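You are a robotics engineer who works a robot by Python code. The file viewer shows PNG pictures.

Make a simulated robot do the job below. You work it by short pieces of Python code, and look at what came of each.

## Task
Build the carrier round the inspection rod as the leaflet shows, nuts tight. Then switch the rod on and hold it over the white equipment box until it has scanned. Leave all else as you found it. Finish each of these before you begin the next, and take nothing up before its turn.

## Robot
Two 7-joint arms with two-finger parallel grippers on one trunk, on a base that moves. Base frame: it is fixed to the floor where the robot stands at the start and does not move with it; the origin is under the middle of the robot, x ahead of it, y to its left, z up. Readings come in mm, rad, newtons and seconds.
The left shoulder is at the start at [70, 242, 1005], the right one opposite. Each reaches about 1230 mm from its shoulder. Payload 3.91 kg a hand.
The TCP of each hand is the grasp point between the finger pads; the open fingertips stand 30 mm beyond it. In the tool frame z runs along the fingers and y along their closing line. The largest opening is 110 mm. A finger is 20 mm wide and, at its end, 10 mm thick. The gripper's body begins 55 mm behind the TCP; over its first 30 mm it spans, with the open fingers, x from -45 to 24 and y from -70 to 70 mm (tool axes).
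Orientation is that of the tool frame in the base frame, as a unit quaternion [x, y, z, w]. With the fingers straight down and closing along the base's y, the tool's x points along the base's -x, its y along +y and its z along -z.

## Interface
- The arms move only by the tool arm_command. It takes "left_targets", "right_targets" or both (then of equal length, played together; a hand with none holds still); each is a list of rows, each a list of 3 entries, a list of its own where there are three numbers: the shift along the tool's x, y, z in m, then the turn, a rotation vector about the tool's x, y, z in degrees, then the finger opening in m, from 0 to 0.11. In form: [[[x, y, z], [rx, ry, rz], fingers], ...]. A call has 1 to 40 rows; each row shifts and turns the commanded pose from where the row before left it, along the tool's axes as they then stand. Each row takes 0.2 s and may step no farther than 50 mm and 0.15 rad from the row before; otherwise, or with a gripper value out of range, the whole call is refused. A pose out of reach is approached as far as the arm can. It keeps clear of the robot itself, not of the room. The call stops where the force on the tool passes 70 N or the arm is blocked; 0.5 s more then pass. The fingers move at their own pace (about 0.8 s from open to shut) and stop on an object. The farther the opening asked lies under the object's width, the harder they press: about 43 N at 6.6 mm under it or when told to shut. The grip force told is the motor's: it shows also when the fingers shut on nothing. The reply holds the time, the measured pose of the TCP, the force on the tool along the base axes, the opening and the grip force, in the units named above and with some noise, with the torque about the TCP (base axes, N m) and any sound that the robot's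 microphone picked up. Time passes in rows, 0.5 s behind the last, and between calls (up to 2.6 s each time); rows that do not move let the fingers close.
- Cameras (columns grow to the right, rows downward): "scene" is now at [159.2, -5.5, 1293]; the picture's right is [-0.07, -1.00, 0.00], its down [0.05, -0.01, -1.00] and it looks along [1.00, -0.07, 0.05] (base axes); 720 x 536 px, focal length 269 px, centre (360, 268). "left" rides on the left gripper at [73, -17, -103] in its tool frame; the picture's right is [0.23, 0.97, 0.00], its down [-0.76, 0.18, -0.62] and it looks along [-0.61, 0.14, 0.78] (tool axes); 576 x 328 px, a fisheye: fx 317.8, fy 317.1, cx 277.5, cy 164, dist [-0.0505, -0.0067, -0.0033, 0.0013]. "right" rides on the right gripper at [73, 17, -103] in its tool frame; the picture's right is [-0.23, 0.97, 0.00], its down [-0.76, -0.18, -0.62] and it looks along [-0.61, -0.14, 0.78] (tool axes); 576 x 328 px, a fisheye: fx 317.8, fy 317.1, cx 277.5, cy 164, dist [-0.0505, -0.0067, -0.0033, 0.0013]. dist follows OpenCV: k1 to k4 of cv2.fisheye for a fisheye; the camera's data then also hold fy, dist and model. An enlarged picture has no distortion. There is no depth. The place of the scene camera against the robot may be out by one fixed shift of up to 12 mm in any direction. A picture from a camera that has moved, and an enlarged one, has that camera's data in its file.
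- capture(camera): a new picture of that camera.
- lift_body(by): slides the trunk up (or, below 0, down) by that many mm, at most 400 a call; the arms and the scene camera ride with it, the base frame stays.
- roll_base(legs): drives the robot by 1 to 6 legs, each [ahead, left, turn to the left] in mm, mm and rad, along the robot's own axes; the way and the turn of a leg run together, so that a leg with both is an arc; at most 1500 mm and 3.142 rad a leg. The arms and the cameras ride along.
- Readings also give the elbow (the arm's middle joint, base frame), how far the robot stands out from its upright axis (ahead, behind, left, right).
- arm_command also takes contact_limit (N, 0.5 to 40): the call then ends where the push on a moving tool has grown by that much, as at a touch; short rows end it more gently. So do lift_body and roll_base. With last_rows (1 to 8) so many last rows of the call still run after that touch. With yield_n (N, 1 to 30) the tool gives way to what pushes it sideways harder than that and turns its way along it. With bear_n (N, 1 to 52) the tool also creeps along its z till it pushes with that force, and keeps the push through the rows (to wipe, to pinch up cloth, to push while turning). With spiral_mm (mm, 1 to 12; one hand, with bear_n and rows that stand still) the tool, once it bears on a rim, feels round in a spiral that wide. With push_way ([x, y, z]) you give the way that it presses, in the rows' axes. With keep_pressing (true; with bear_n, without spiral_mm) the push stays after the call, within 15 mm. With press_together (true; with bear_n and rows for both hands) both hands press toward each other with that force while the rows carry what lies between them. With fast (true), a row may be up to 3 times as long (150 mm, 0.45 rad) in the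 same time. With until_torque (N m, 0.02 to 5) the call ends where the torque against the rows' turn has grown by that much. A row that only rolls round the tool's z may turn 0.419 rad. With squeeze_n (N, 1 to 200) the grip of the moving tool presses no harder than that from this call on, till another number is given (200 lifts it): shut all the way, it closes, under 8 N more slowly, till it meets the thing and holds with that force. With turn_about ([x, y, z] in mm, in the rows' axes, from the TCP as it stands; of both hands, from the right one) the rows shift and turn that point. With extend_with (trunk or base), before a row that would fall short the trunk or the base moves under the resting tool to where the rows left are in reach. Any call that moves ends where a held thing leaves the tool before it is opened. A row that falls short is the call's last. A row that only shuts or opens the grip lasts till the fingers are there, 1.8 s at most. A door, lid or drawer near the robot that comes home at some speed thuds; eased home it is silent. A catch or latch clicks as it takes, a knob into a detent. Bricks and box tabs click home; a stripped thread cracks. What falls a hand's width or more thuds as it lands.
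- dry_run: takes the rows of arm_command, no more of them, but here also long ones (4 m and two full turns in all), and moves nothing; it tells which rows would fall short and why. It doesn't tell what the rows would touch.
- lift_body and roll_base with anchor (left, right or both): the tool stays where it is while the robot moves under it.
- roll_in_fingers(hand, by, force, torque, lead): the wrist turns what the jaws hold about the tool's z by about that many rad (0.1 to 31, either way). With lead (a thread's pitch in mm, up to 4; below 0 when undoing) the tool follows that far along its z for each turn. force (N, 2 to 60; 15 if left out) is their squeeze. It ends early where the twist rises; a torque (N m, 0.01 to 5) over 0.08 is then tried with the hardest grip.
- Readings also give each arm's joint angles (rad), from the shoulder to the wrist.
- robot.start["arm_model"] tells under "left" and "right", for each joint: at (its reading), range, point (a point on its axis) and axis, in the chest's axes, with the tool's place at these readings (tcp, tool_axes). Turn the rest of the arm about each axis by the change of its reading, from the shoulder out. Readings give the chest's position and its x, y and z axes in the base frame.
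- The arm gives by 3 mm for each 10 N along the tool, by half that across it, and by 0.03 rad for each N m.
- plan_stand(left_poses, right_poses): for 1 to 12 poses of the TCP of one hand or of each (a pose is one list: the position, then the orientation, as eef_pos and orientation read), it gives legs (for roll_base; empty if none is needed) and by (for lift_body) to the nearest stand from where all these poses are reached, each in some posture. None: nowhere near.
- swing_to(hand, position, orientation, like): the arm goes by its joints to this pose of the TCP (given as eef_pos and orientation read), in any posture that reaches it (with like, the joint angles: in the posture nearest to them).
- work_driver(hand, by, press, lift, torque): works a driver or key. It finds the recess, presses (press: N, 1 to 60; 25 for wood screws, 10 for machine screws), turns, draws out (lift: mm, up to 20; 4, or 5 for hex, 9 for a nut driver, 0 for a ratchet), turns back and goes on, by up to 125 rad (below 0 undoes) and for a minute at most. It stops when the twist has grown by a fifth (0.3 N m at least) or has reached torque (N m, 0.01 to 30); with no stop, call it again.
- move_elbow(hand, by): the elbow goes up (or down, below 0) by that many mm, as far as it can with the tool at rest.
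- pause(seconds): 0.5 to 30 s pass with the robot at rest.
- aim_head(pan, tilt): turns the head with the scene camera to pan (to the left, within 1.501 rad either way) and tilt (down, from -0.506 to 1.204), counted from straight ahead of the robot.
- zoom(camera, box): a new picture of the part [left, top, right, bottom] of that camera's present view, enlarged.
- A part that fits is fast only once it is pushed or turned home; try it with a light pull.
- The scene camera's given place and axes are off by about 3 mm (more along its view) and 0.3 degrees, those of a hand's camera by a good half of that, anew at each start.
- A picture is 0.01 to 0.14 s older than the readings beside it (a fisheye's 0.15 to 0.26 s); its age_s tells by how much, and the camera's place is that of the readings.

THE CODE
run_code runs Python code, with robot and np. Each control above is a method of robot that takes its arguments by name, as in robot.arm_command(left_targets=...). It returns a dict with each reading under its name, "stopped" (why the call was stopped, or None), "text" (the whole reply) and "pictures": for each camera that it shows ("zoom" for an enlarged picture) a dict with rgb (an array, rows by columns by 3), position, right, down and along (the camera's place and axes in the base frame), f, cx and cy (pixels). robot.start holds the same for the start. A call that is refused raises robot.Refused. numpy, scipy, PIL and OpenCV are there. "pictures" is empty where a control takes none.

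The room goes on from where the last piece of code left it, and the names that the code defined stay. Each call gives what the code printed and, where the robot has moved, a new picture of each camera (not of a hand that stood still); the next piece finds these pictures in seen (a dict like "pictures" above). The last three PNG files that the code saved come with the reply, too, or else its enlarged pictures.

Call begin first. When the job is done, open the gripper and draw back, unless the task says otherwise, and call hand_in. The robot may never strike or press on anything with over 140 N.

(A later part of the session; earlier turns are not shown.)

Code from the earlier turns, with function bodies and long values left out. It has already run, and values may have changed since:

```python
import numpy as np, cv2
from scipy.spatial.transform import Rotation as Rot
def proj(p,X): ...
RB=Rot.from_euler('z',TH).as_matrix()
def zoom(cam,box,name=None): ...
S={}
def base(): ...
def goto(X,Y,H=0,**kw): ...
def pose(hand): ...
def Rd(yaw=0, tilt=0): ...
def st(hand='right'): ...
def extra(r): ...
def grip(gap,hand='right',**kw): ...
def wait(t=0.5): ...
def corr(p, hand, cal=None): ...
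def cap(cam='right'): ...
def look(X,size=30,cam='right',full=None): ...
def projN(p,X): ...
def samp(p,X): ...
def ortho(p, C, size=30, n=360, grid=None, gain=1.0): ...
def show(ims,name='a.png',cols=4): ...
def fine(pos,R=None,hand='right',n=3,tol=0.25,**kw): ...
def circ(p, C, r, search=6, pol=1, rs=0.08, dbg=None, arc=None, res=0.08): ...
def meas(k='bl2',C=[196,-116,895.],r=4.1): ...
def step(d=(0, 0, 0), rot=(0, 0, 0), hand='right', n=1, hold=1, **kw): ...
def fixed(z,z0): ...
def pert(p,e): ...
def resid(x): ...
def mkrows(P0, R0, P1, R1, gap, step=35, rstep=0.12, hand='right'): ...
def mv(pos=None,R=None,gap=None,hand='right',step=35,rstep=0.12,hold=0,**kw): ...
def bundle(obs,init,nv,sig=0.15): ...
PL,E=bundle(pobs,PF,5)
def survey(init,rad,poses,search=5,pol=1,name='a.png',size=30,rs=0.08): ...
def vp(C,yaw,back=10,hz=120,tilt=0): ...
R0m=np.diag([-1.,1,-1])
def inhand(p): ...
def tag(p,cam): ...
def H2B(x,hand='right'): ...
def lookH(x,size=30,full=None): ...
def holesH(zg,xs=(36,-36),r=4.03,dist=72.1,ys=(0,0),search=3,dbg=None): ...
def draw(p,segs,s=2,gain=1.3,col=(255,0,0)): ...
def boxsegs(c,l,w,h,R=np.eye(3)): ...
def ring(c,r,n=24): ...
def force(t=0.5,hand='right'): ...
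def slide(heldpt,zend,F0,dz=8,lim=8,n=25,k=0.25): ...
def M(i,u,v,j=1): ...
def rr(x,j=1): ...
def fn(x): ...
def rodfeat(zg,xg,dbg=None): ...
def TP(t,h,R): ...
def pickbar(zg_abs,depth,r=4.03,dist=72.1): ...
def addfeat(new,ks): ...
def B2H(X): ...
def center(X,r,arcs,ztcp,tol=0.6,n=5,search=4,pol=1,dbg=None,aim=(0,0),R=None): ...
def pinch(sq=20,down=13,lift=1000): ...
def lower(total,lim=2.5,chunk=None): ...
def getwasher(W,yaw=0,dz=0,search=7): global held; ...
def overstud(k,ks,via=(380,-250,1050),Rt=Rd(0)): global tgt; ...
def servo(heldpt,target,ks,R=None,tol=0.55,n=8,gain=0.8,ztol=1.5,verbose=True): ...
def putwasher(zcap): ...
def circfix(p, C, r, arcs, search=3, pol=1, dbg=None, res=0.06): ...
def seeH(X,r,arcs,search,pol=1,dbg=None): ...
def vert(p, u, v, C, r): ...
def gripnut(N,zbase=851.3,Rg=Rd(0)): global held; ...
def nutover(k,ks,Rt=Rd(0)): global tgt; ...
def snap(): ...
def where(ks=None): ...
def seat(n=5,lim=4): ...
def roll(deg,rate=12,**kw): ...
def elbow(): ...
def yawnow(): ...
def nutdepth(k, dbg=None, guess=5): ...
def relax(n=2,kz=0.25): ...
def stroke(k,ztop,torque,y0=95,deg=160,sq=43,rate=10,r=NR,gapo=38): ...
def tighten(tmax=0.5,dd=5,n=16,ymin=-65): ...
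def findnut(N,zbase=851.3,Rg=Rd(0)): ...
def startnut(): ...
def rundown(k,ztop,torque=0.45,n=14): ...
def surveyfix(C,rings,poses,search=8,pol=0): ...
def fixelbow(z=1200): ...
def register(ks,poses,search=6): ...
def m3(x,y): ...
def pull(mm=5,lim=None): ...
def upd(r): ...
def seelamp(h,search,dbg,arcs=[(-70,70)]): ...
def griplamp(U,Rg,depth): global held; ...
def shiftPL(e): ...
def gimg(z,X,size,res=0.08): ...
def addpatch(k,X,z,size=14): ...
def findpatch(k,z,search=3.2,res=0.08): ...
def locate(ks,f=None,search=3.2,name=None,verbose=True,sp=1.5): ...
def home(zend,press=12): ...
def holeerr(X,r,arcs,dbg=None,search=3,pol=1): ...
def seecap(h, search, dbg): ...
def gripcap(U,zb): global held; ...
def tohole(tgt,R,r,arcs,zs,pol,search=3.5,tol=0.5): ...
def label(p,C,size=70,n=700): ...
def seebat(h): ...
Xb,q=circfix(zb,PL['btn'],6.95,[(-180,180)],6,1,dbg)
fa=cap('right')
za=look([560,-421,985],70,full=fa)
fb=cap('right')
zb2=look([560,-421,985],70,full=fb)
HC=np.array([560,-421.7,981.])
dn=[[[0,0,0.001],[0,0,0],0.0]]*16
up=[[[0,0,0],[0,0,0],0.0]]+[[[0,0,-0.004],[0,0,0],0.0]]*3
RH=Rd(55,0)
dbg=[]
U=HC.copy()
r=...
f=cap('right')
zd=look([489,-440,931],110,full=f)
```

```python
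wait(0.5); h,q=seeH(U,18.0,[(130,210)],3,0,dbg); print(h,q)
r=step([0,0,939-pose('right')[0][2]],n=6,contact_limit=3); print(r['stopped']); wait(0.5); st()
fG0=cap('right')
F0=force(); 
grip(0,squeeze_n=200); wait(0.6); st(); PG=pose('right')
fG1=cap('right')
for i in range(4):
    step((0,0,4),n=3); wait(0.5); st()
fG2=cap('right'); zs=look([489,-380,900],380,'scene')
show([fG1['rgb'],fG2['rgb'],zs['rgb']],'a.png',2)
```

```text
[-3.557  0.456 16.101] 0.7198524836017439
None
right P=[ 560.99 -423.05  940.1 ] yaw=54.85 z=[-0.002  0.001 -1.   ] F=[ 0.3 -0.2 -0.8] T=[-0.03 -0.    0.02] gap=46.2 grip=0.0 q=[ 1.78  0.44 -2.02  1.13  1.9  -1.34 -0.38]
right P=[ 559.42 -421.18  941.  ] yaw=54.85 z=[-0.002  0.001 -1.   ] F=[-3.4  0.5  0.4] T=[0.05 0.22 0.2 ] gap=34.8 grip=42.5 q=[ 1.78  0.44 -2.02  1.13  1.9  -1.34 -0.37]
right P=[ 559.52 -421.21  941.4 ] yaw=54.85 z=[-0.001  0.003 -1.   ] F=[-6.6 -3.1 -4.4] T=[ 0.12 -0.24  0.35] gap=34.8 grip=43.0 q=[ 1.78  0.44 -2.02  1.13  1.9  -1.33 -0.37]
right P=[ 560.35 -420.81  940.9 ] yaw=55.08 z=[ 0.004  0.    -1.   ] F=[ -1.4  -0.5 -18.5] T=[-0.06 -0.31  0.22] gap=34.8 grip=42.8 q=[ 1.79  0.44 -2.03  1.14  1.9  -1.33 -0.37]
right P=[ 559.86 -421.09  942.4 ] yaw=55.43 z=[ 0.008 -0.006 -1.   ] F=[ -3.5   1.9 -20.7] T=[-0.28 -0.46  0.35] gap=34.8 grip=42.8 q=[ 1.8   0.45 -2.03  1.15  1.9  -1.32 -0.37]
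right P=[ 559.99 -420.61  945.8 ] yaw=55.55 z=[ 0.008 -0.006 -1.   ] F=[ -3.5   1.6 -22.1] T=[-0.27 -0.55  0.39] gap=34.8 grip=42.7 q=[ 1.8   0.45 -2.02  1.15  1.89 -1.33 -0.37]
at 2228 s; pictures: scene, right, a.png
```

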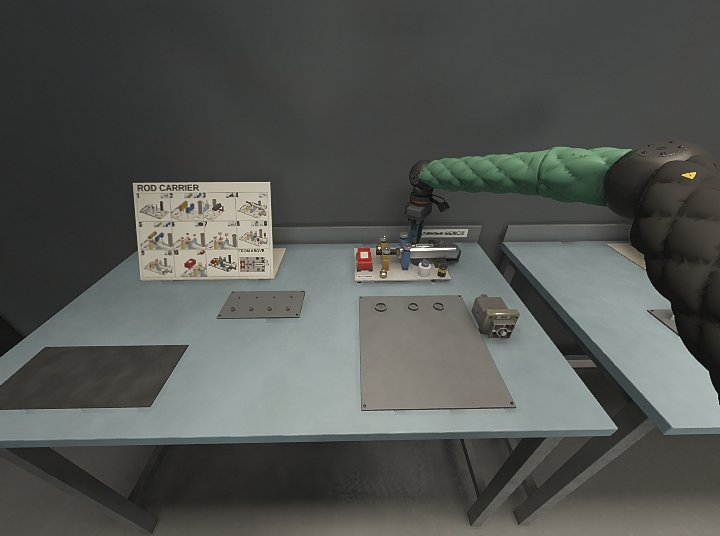

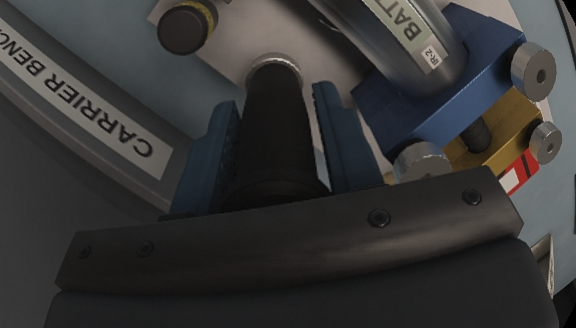

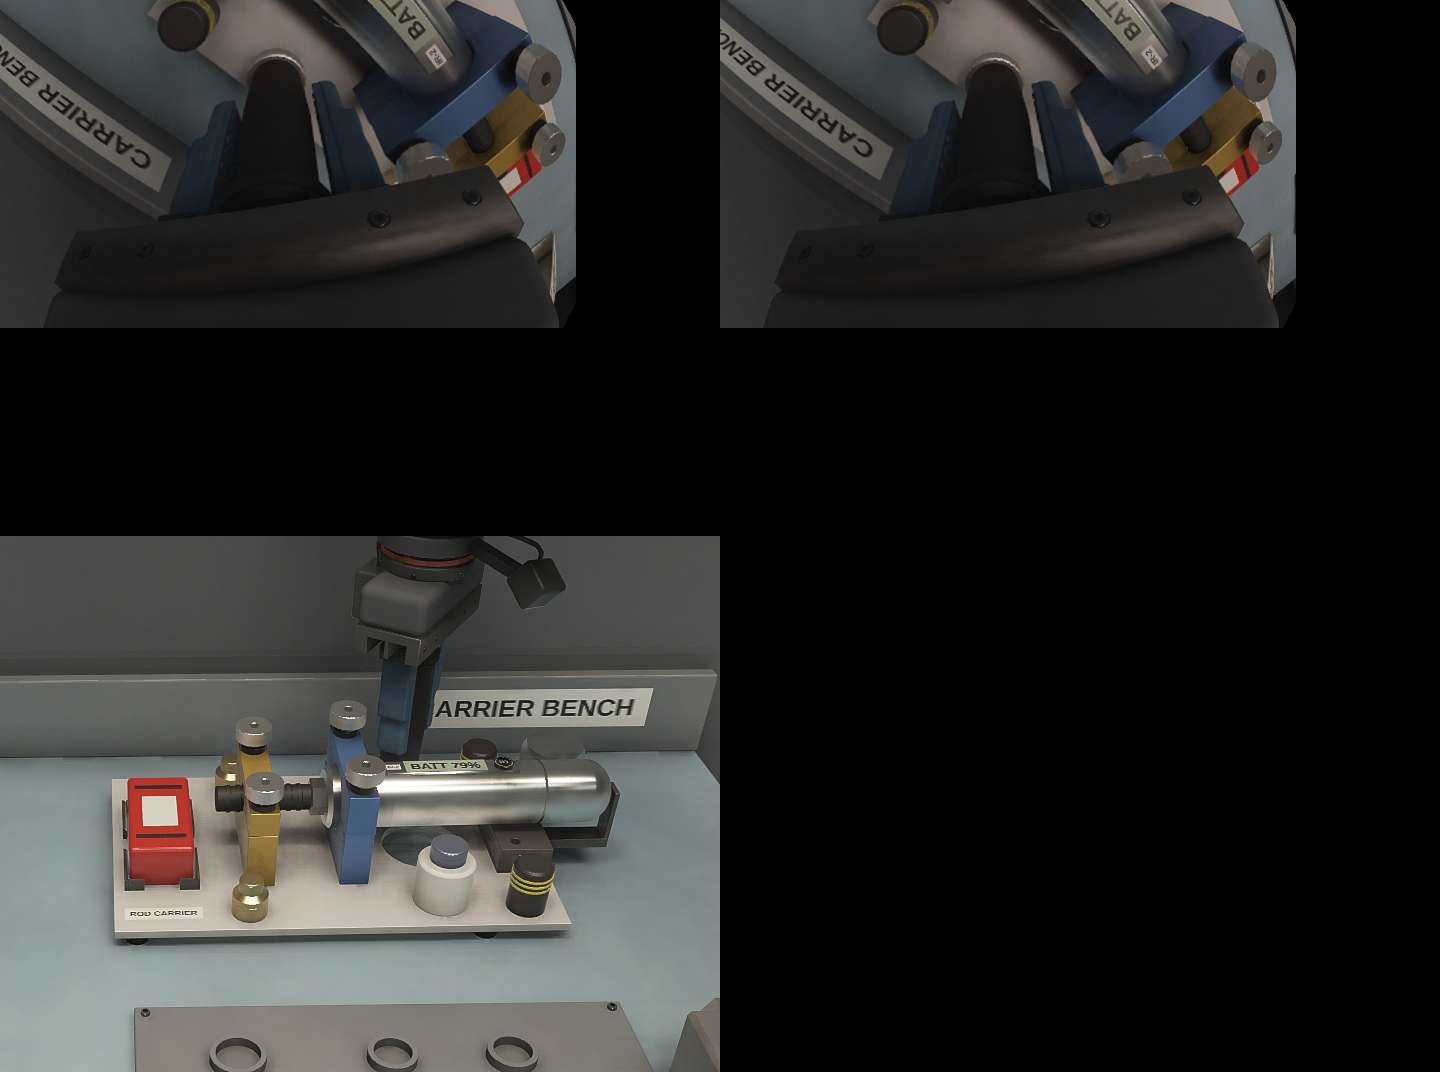

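```python
def wr():
    r=wait(0.8); F=RB.T@np.array(S['right_mean force'] if S.get('right_mean force') is not None else S['right_ft_force']); T=RB.T@np.array(S['right_wrist_torque']); P,R=pose('right')
    Tt=R.T@T; print('P',P.round(1),'z',R[:,2].round(3),'F',(RB.T@np.array(S['right_ft_force'])).round(1),'T',T.round(2),'Ttool',Tt.round(2),'gap',S['right_finger_gap'],'grip',S['right_grasp_force'])
for i in range(6):
    step((0,0,4),n=3); wr()
fG3=cap('right'); zs=look([489,-380,900],380,'scene')
show([fG1['rgb'],fG3['rgb'],zs['rgb']],'a.png',2)
```

```text
P [ 560.  -421.3  950. ] z [ 0.015 -0.007 -1.   ] F [ -2.7   0.2 -22.9] T [-0.3  -0.73  0.38] Ttool [ 0.77 -0.17 -0.38] gap 34.8 grip 43.3
P [ 560.9 -421.3  955. ] z [ 0.029 -0.018 -0.999] F [ -2.1   0.3 -23.7] T [-0.7  -1.1   0.29] Ttool [ 1.3  -0.06 -0.29] gap 34.8 grip 43.2
P [ 562.3 -420.1  959.5] z [ 0.037 -0.029 -0.999] F [ -2.5  -0.7 -25.8] T [-1.18 -1.47  0.17] Ttool [ 1.88  0.11 -0.17] gap 35.2 grip 43.5
P [ 561.5 -421.8  962. ] z [ 0.044 -0.034 -0.998] F [  0.   -0.7 -27.7] T [-1.26 -1.62  0.01] Ttool [ 2.05  0.1  -0.01] gap 35.2 grip 43.3
P [ 562.9 -423.2  975.3] z [-0.006  0.005 -1.   ] F [  0.3   0.4 -27.1] T [-1.36 -1.71 -0.01] Ttool [2.19 0.13 0.01] gap 35.2 grip 42.9
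P [ 561.2 -423.   978.9] z [-0.006  0.005 -1.   ] F [  0.4   0.3 -26.6] T [-1.33 -1.69  0.  ] Ttool [ 2.15  0.11 -0.  ] gap 35.2 grip 43.2
at 2240 s; pictures: scene, right, a.png
```

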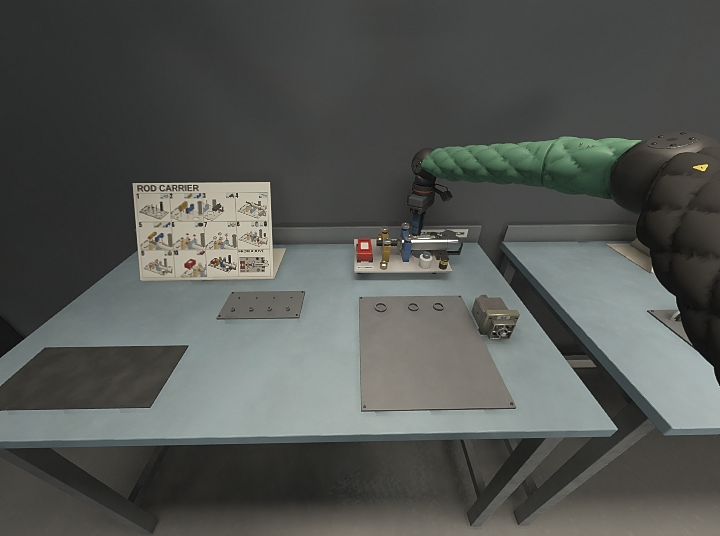

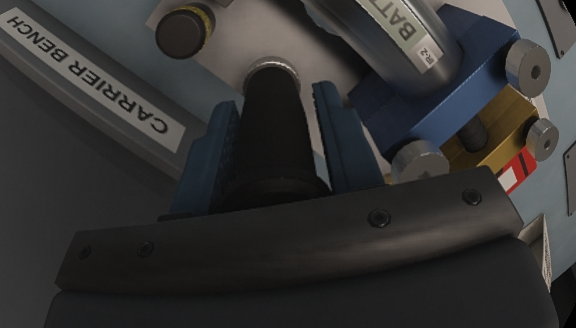

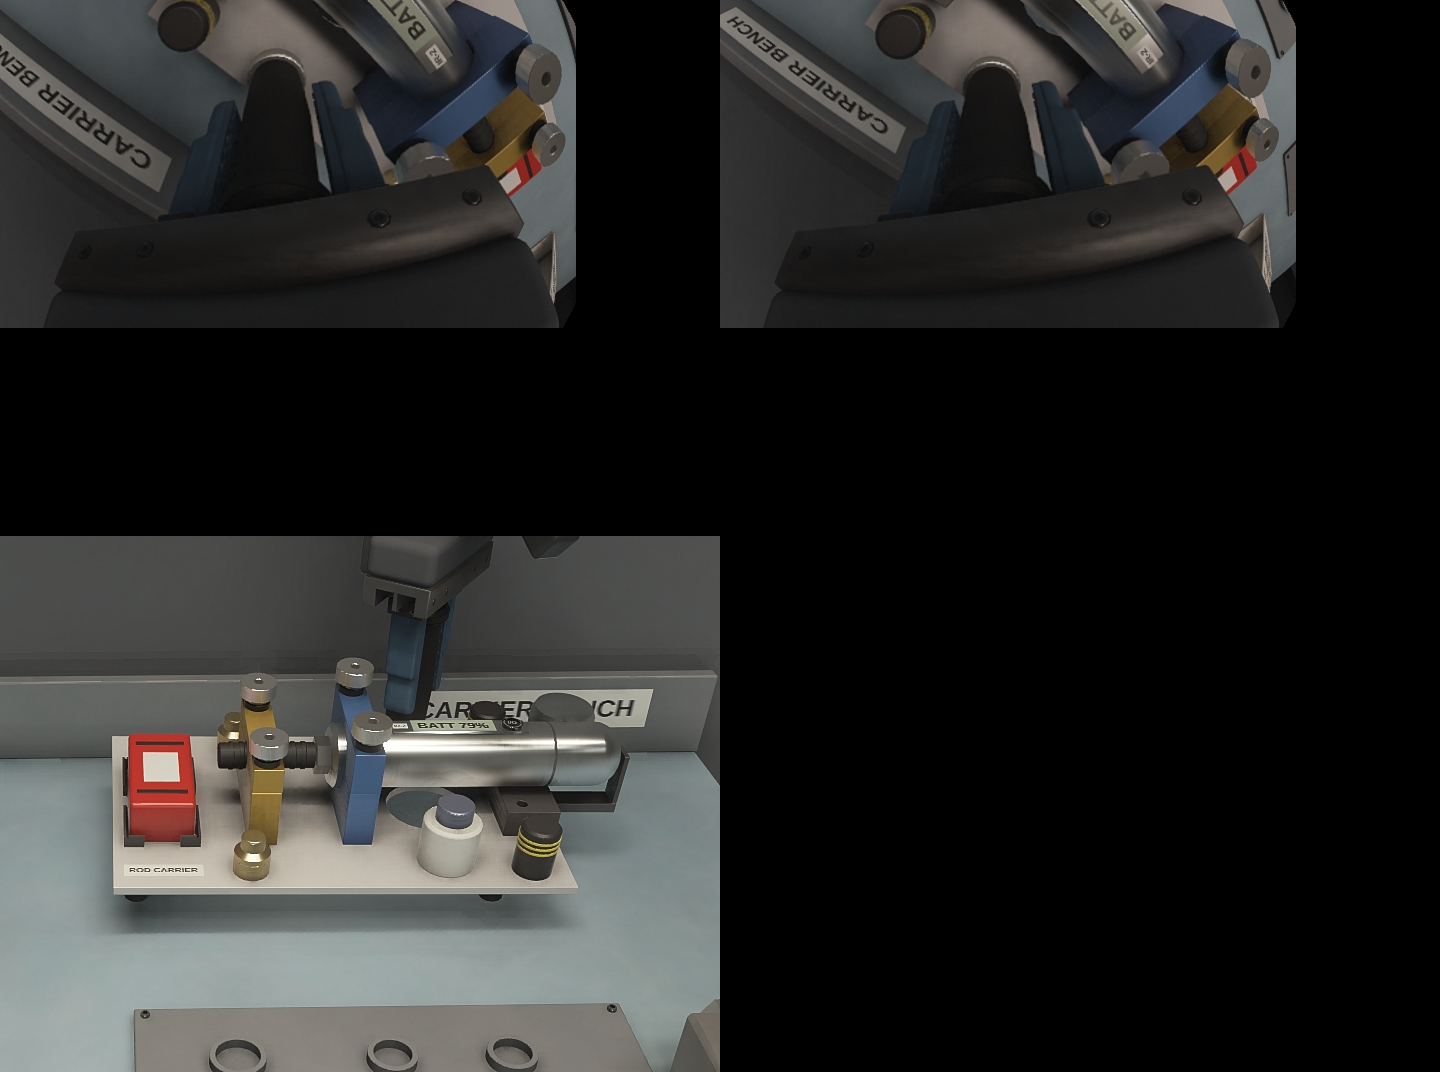

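```python
def gz(box): return zoom('right',box)['rgb']
BOX=[[130,0,230,100],[480,20,576,116],[225,30,325,130]]
def gripshot(): return [cv2.cvtColor(gz(bx),cv2.COLOR_RGB2GRAY).astype(np.float32) for bx in BOX]
def gshift(a,b,v=False):
    out=[]
    for (i,j),(cx,cy,w) in zip(zip(a,b),((315,180,150),(270,260,150),(280,200,110))):
        def gr(x):
            x=cv2.GaussianBlur(np.log(x+15),(0,0),2); gy,gx=np.gradient(x); return np.dstack([gx,gy]).astype(np.float32)
        t=gr(i)[cy-w:cy+w,cx-w:cx+w]; m=cv2.matchTemplate(gr(j),t,cv2.TM_CCORR_NORMED); _,q,_,(x,y)=cv2.minMaxLoc(m); out.append((x-cx+w,y-cy+w,round(q,2)))
    return out
G0=gripshot()
wait(30); G1=gripshot(); print(gshift(G0,G1))
for d in ((-25,0,10),(0,30,0),(0,-30,0),(25,0,0),(0,0,20),(0,0,-25)):
    step(d,n=1)
wait(1); G2=gripshot(); print(gshift(G0,G2)); wr()
show([np.dstack([a,b,b]).astype(np.uint8) for a,b in zip(G0,G2)],'a.png',3)
```

```text
[(0, 0, 1.0), (0, 0, 1.0), (0, 0, 1.0)]
[(1, -1, 0.99), (-5, 6, 0.8), (0, 0, 1.0)]
P [ 562.4 -420.5  982.1] z [-0.006  0.007 -1.   ] F [ -0.4   0.1 -26.2] T [-1.36 -1.69  0.01] Ttool [ 2.17  0.13 -0.01] gap 35.2 grip 43.2
at 2281 s; pictures: scene, right, a.png
```

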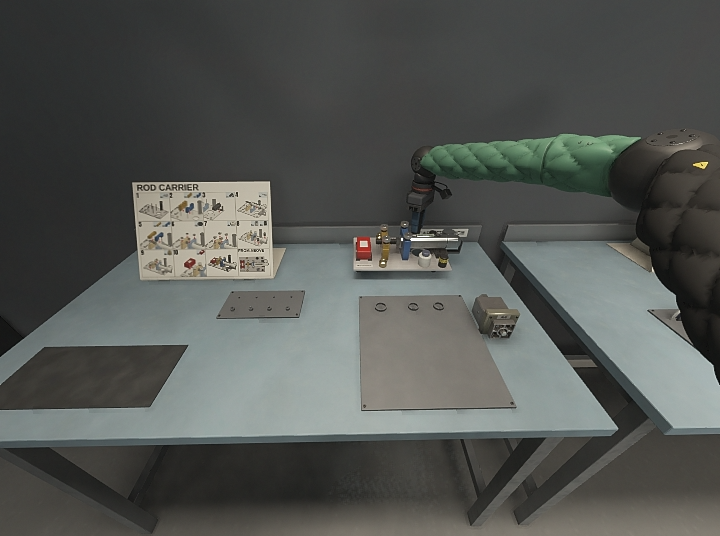

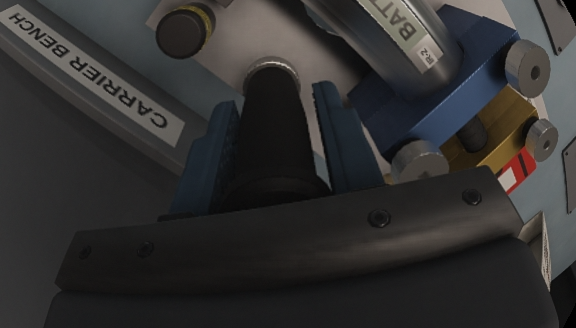

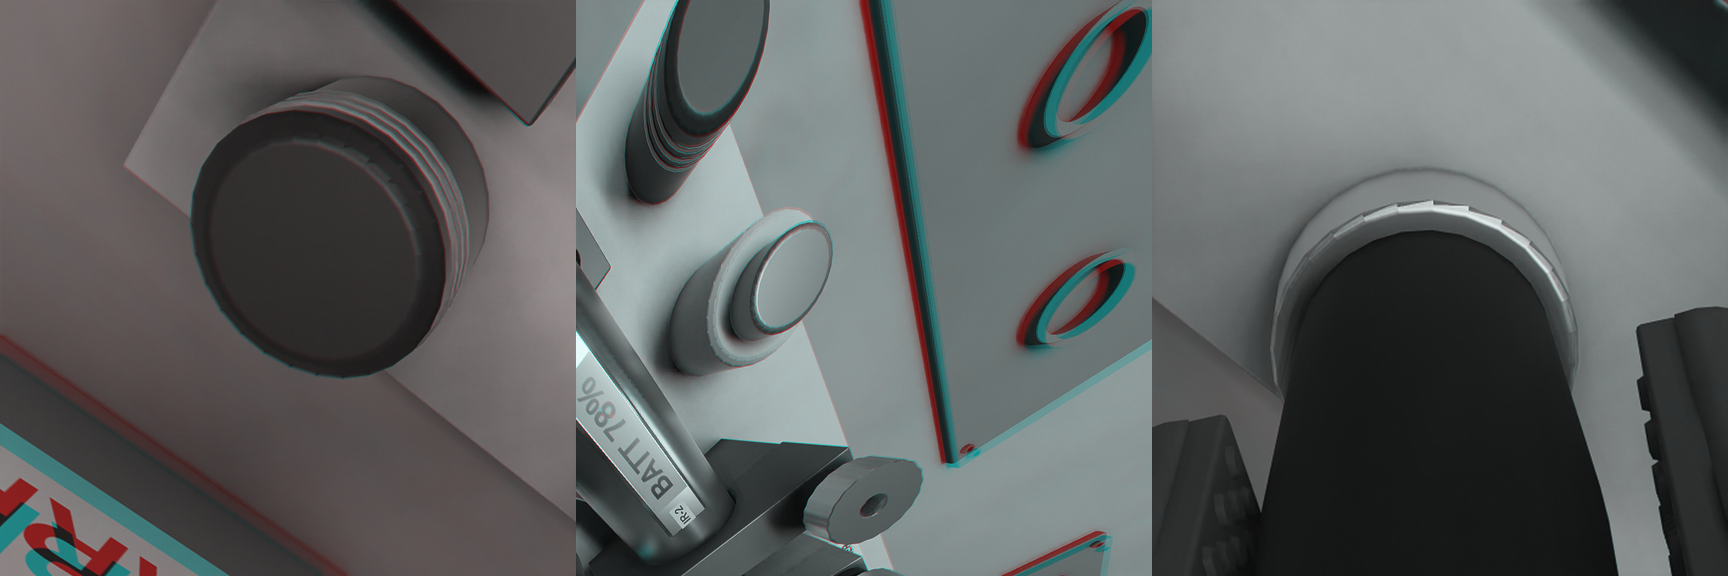

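```python
PSET=PG[0].copy(); RSET=PG[1].copy()
r=mv([None,None,1080],RH,step=10); r=mv([330,-380,1080],RH,step=14); wr(); print(elbow())
r=upd(robot.roll_base(legs=[[-120,0,0]])); print(r['stopped']); wr(); G=gripshot(); print(gshift(G0,G))
show([np.dstack([a,b,b]).astype(np.uint8) for a,b in zip(G0,G)],'a.png',3)
```

```text
P [ 329.4 -382.3 1082.6] z [ 0.001 -0.003 -1.   ] F [  0.6   0.2 -27.7] T [-1.35 -1.7  -0.02] Ttool [2.16 0.13 0.02] gap 35.2 grip 43.3
[  16. -773. 1356.]
None
P [ 213.4 -381.5 1082. ] z [-0.002 -0.004 -1.   ] F [  0.9  -0.6 -28.1] T [-1.36 -1.74 -0.05] Ttool [2.2  0.12 0.06] gap 35.2 grip 42.9
[(2, -1, 0.83), (0, 2, 0.35), (1, 0, 0.91)]
at 2290 s; pictures: scene, right, left, a.png
```

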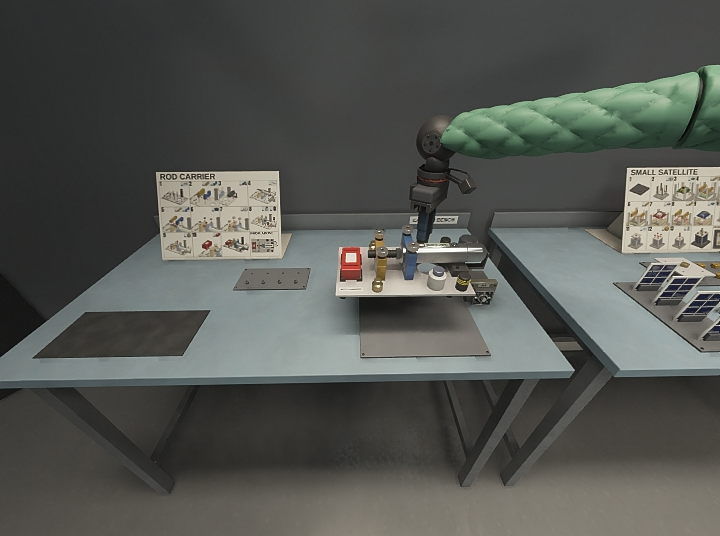

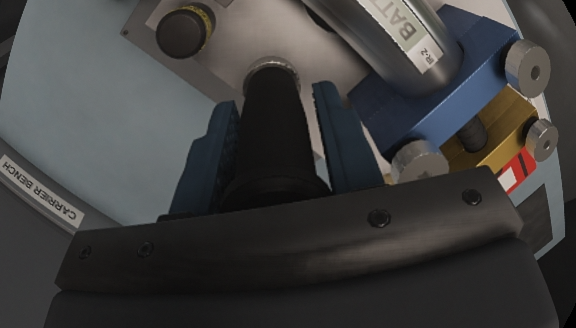

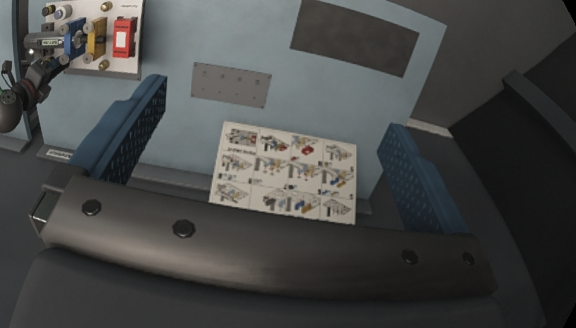

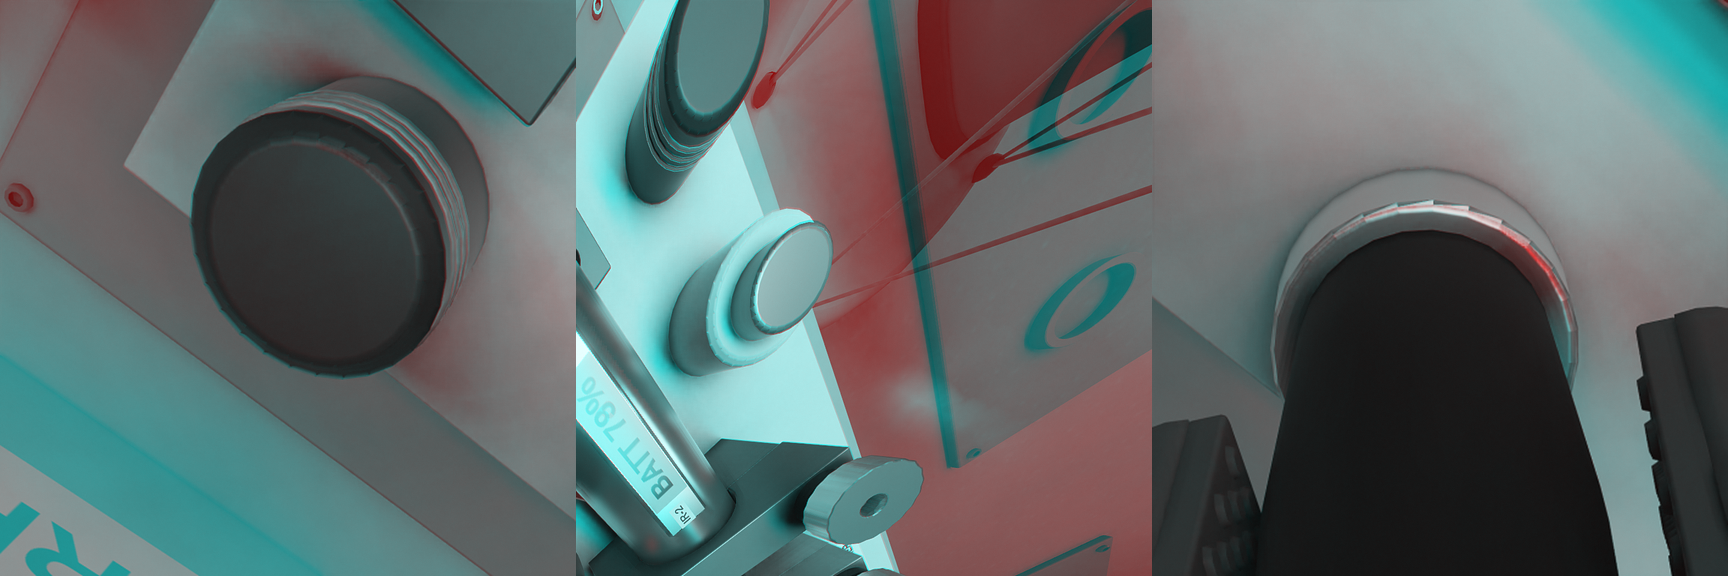

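```python
def chk():
    G=gripshot(); g=gshift(G0,G); print('  grip',g[0],g[2],S['right_finger_gap'],S['right_ft_force'][2])
    assert max(abs(x) for x in g[0][:2]+g[2][:2])<25 and S['right_finger_gap']<37, 'slip'
    return G
r=mv([None,None,1180],RH,step=12)
goto(-1080,-220,0); chk()
goto(-1100,-900,0); chk()
goto(-1100,-900,np.pi/2); chk()
goto(-1900,-850,np.pi/2); chk()
goto(-2640,-700,np.pi/2); G=chk(); wr()
upd(robot.aim_head(pan=0,tilt=0.0))
show([np.dstack([a,b,b]).astype(np.uint8) for a,b in zip(G0,G)],'a.png',3)
```

```text
base [-1091.459  -215.503    -0.014]
  grip (2, -2, 0.5) (0, 0, 0.74) 35.2 -27.5
base [-1102.985  -893.657    -0.016]
  grip (2, -1, 0.59) (0, 0, 0.78) 35.2 -27.5
base [-1098.874  -903.365     1.516]
  grip (1, -1, 0.7) (1, -1, 0.92) 35.2 -27.4
base [-1917.65   -844.122     1.554]
  grip (1, -2, 0.75) (1, -3, 0.85) 35.2 -27.6
base [-2636.122  -697.303     1.575]
  grip (1, -2, 0.52) (0, -3, 0.66) 35.2 -27.3
P [-2479.5    77.9  1180.2] z [-0.013  0.023 -1.   ] F [  0.6  -0.7 -26.7] T [ 1.73 -1.26 -0.05] Ttool [ 2.14  0.13 -0.  ] gap 35.2 grip 42.7
at 2319 s; pictures: scene, right, left, a.png
```

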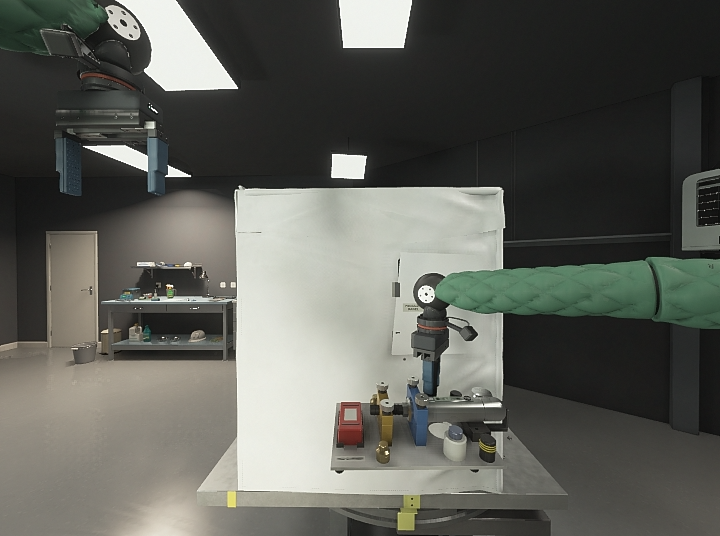

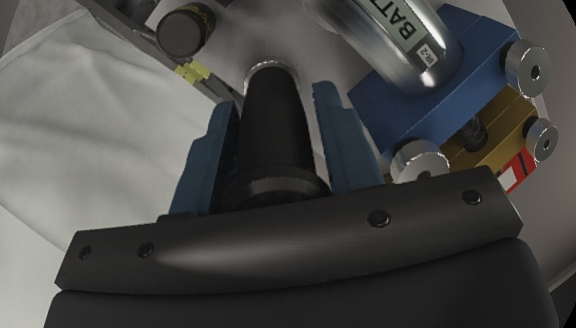

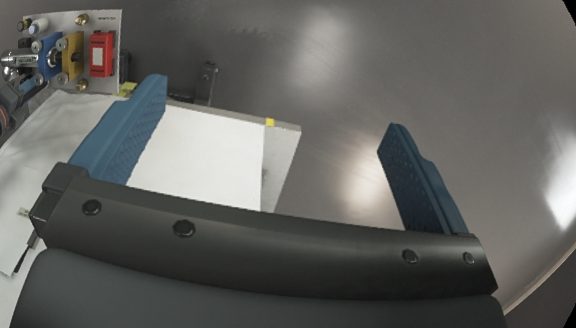

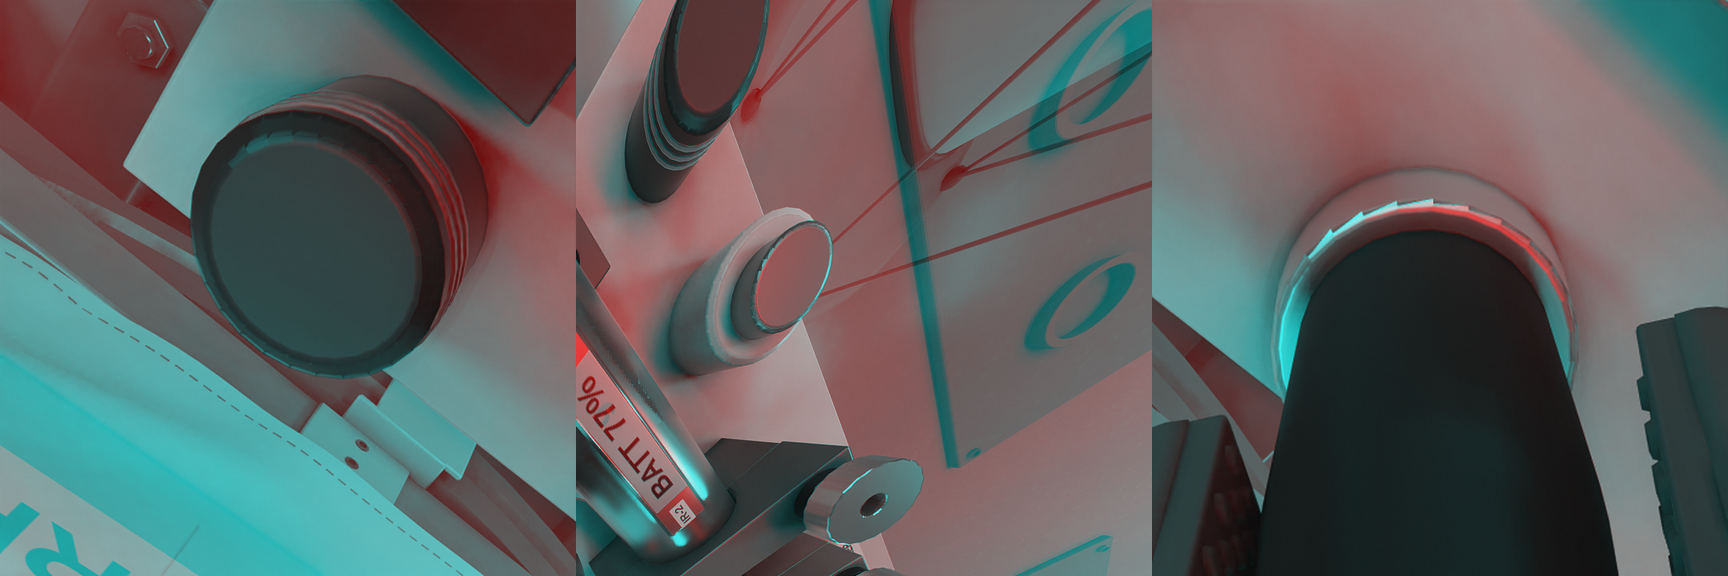

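```python
RW=Rd(145,0)
r=upd(robot.lift_body(by=330)); print(r['stopped']); chk()
r=mv([-2480,70,1890],RW,step=14); print(r['stopped']); wr(); chk(); st(); print(elbow(),pose('left')[0],S['trunk travel left (down, up)'])
s=cap('scene'); im=s['rgb'].copy()
for X in ([-2175,371,1691],[-3070,386,1692],[-2178,1537,1690]):
    u,v=proj(s,X); cv2.circle(im,(int(round(u)),int(round(v))),2,(255,0,0),-1)
show([cv2.resize(im[120:400,200:620],None,fx=3,fy=3,interpolation=cv2.INTER_CUBIC)])
```

```text
None
  grip (1, -2, 0.58) (1, -4, 0.7) 35.2 -28.0
None
P [-2482.6    68.2  1890.8] z [ 0.009 -0.001 -1.   ] F [ -0.2   0.3 -26.8] T [ 1.73 -1.33 -0.01] Ttool [2.18 0.09 0.03] gap 35.2 grip 43.5
  grip (2, -4, 0.46) (2, -5, 0.62) 35.2 -26.8
right P=[-2482.6     68.25  1890.8 ] yaw=144.93 z=[ 0.009 -0.001 -1.   ] F=[ -0.2   0.3 -26.8] T=[ 1.73 -1.33 -0.01] gap=35.2 grip=43.5 q=[ 2.49  0.44 -1.92  1.18  2.29 -1.95 -0.23]
[-2197.  -306.  1877.] [-2987.599  -156.239  1892.3  ] [-931.0, 9.0]
at 2331 s; pictures: scene, right, left, a.png
```

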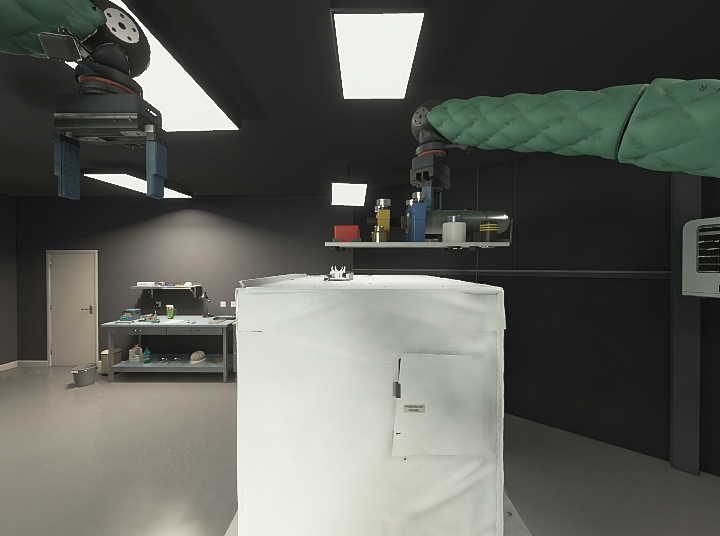

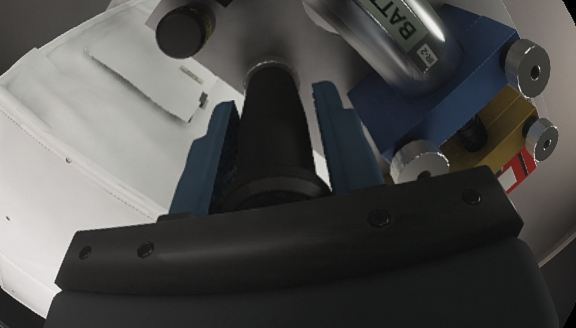

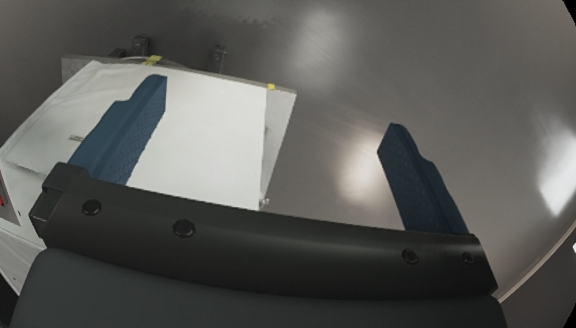

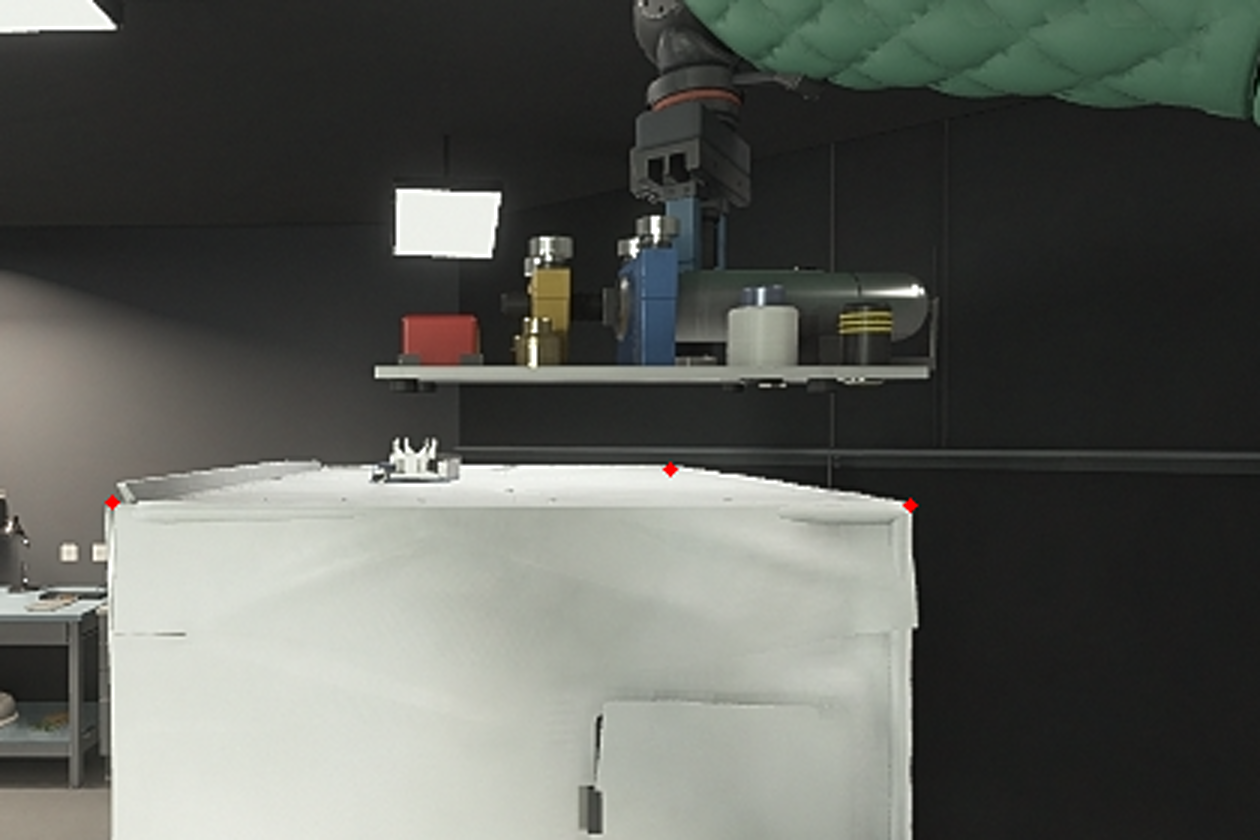

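```python
def disp():
    z=zoom('right',[480,20,576,116])['rgb']; z=z[300:576,0:200]
    M=cv2.getRotationMatrix2D((60,150),180+56,1.6); M[:,2]+=[110,-80]
    return cv2.warpAffine(z,M,(340,140),flags=cv2.INTER_CUBIC)
D=[disp()]
r=upd(robot.roll_base(legs=[[350,0,0]])); print(r['stopped'],base()); chk(); D.append(disp())
r=upd(robot.roll_base(legs=[[240,0,0]])); print(r['stopped'],base()); D.append(disp()); wr()
for i in range(5):
    wait(1.0); D.append(disp())
chk()
show(D,'a.png',4)
```

```text
None [-2643.04   -344.391     1.574]
  grip (2, -4, 0.49) (2, -7, 0.56) 35.2 -25.9
None [-2643.036  -103.147     1.58 ]
P [-2484.6   665.4  1888.1] z [ 0.004 -0.001 -1.   ] F [ -0.1  -0.2 -28. ] T [ 1.76 -1.32 -0.04] Ttool [2.2  0.07 0.05] gap 35.2 grip 42.8
  grip (2, -5, 0.44) (3, -8, 0.48) 35.2 -27.5
at 2344 s; pictures: scene, right, left, a.png
```

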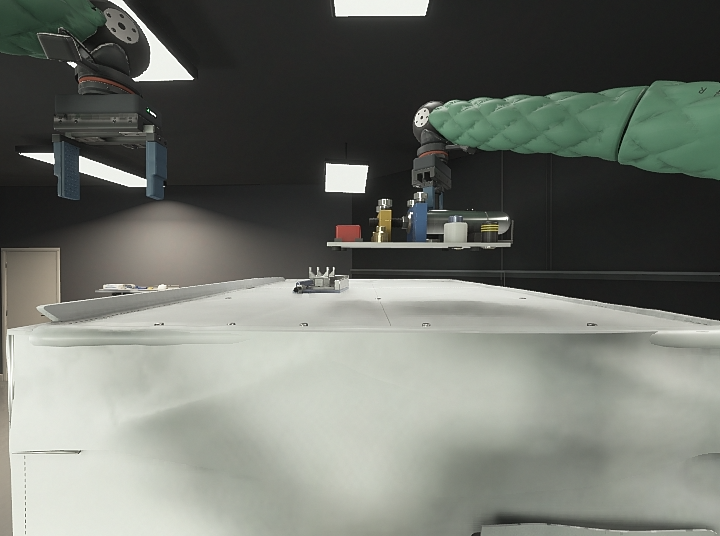

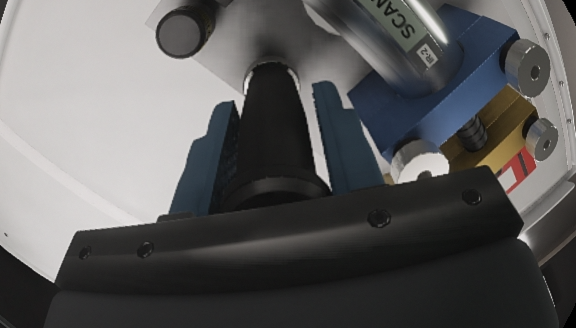

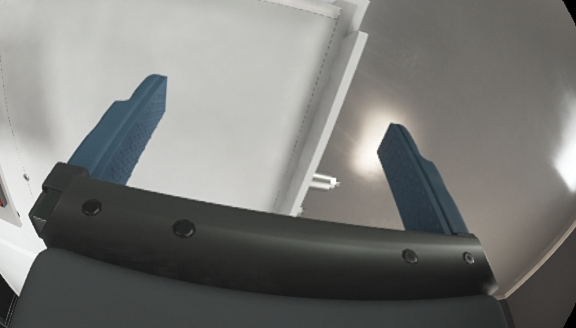

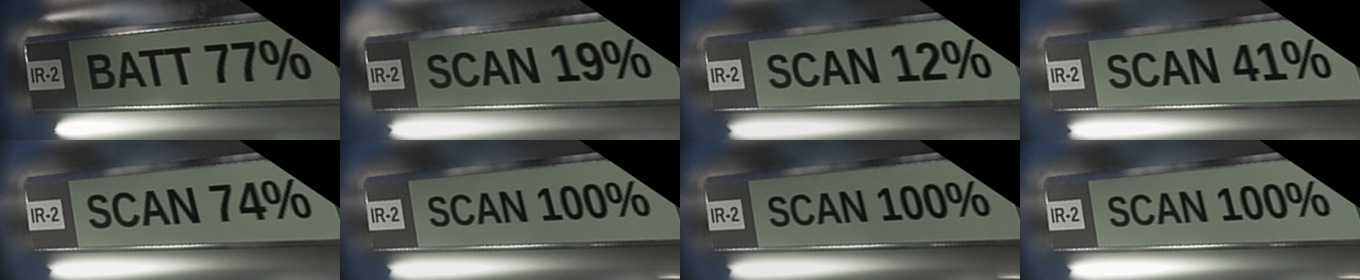

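```python
D=[]
for i in range(3):
    wait(2.0); D.append(disp())
r=upd(robot.roll_base(legs=[[-600,0,0]])); print(r['stopped'],base()); chk(); D.append(disp())
for i in range(2):
    wait(2.0); D.append(disp())
show(D,'a.png',3)
```

```text
None [-2636.701  -682.956     1.588]
  grip (2, -5, 0.46) (3, -6, 0.63) 35.2 -28.1
at 2357 s; pictures: scene, right, left, a.png
```

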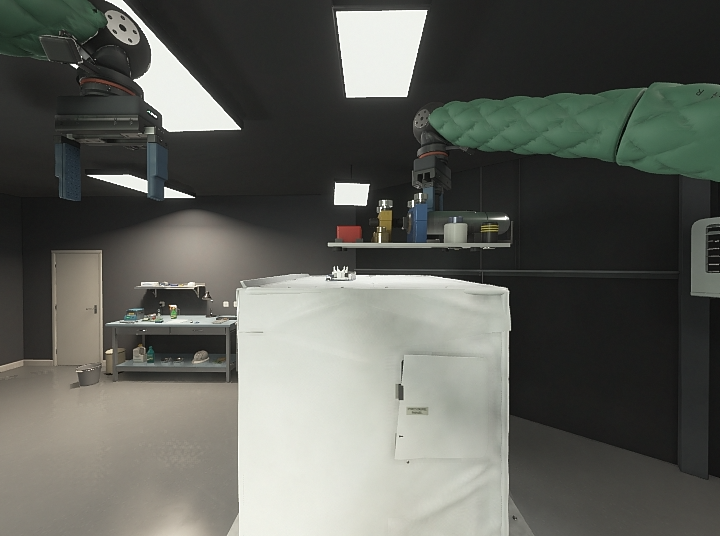

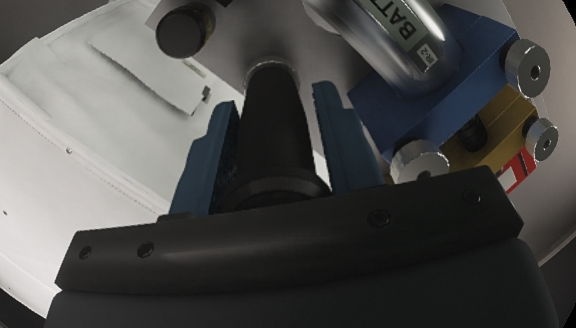

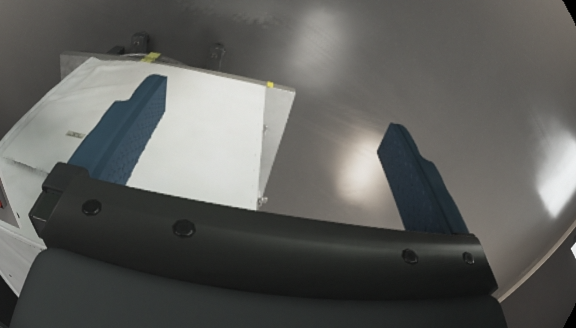

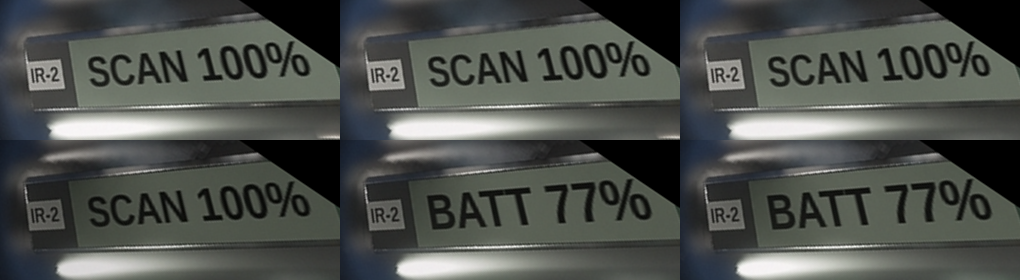

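```python
b=base()
r=mv([b[0]+160,b[1]+750,1520],RW,step=14); print(r['stopped']); chk()
r=upd(robot.lift_body(by=-330)); print(r['stopped']); chk(); wr(); print(elbow())
goto(-2640,-830,np.pi/2); goto(-1900,-880,np.pi/2); chk()
goto(-1150,-900,np.pi/2); chk()
goto(-1100,-900,0); chk()
goto(-1050,-210,0); chk()
upd(robot.aim_head(pan=0,tilt=0.6))
goto(-420,-205,0); G=chk(); wr(); print(elbow(),PSET)
show([disp()])
```

```text
None
  grip (1, -3, 0.55) (0, -4, 0.68) 35.2 -26.8
None
  grip (1, -3, 0.45) (0, -4, 0.64) 35.2 -27.0
P [-2476.7    64.8  1191.2] z [ 0.002  0.001 -1.   ] F [  0.1   0.3 -28.4] T [ 1.76 -1.37  0.01] Ttool [ 2.23  0.12 -0.01] gap 35.2 grip 42.8
[-2089.  -260.  1434.]
base [-2641.603  -826.131     1.575]
base [-1866.537  -878.851     1.581]
  grip (0, -2, 0.75) (1, -3, 0.87) 35.2 -26.9
base [-1169.707  -909.819     1.547]
  grip (0, -2, 0.71) (1, -2, 0.94) 35.2 -27.9
base [-1106.553  -901.498    -0.002]
  grip (3, -3, 0.58) (0, -1, 0.78) 35.2 -26.5
base [-1041.129  -220.914    -0.015]
  grip (3, -3, 0.53) (0, -1, 0.74) 35.2 -28.3
base [-431.444 -208.664   -0.001]
  grip (3, -4, 0.9) (0, -1, 0.97) 35.2 -28.2
P [ 323.7 -386.9 1189.8] z [-0.008 -0.012 -1.   ] F [ -1.2  -1.  -27. ] T [-1.36 -1.66  0.  ] Ttool [2.14 0.13 0.03] gap 35.2 grip 42.8
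[ -16. -760. 1430.] [ 559.42 -421.18  941.  ]
at 2400 s; pictures: scene, right, left, a.png
```

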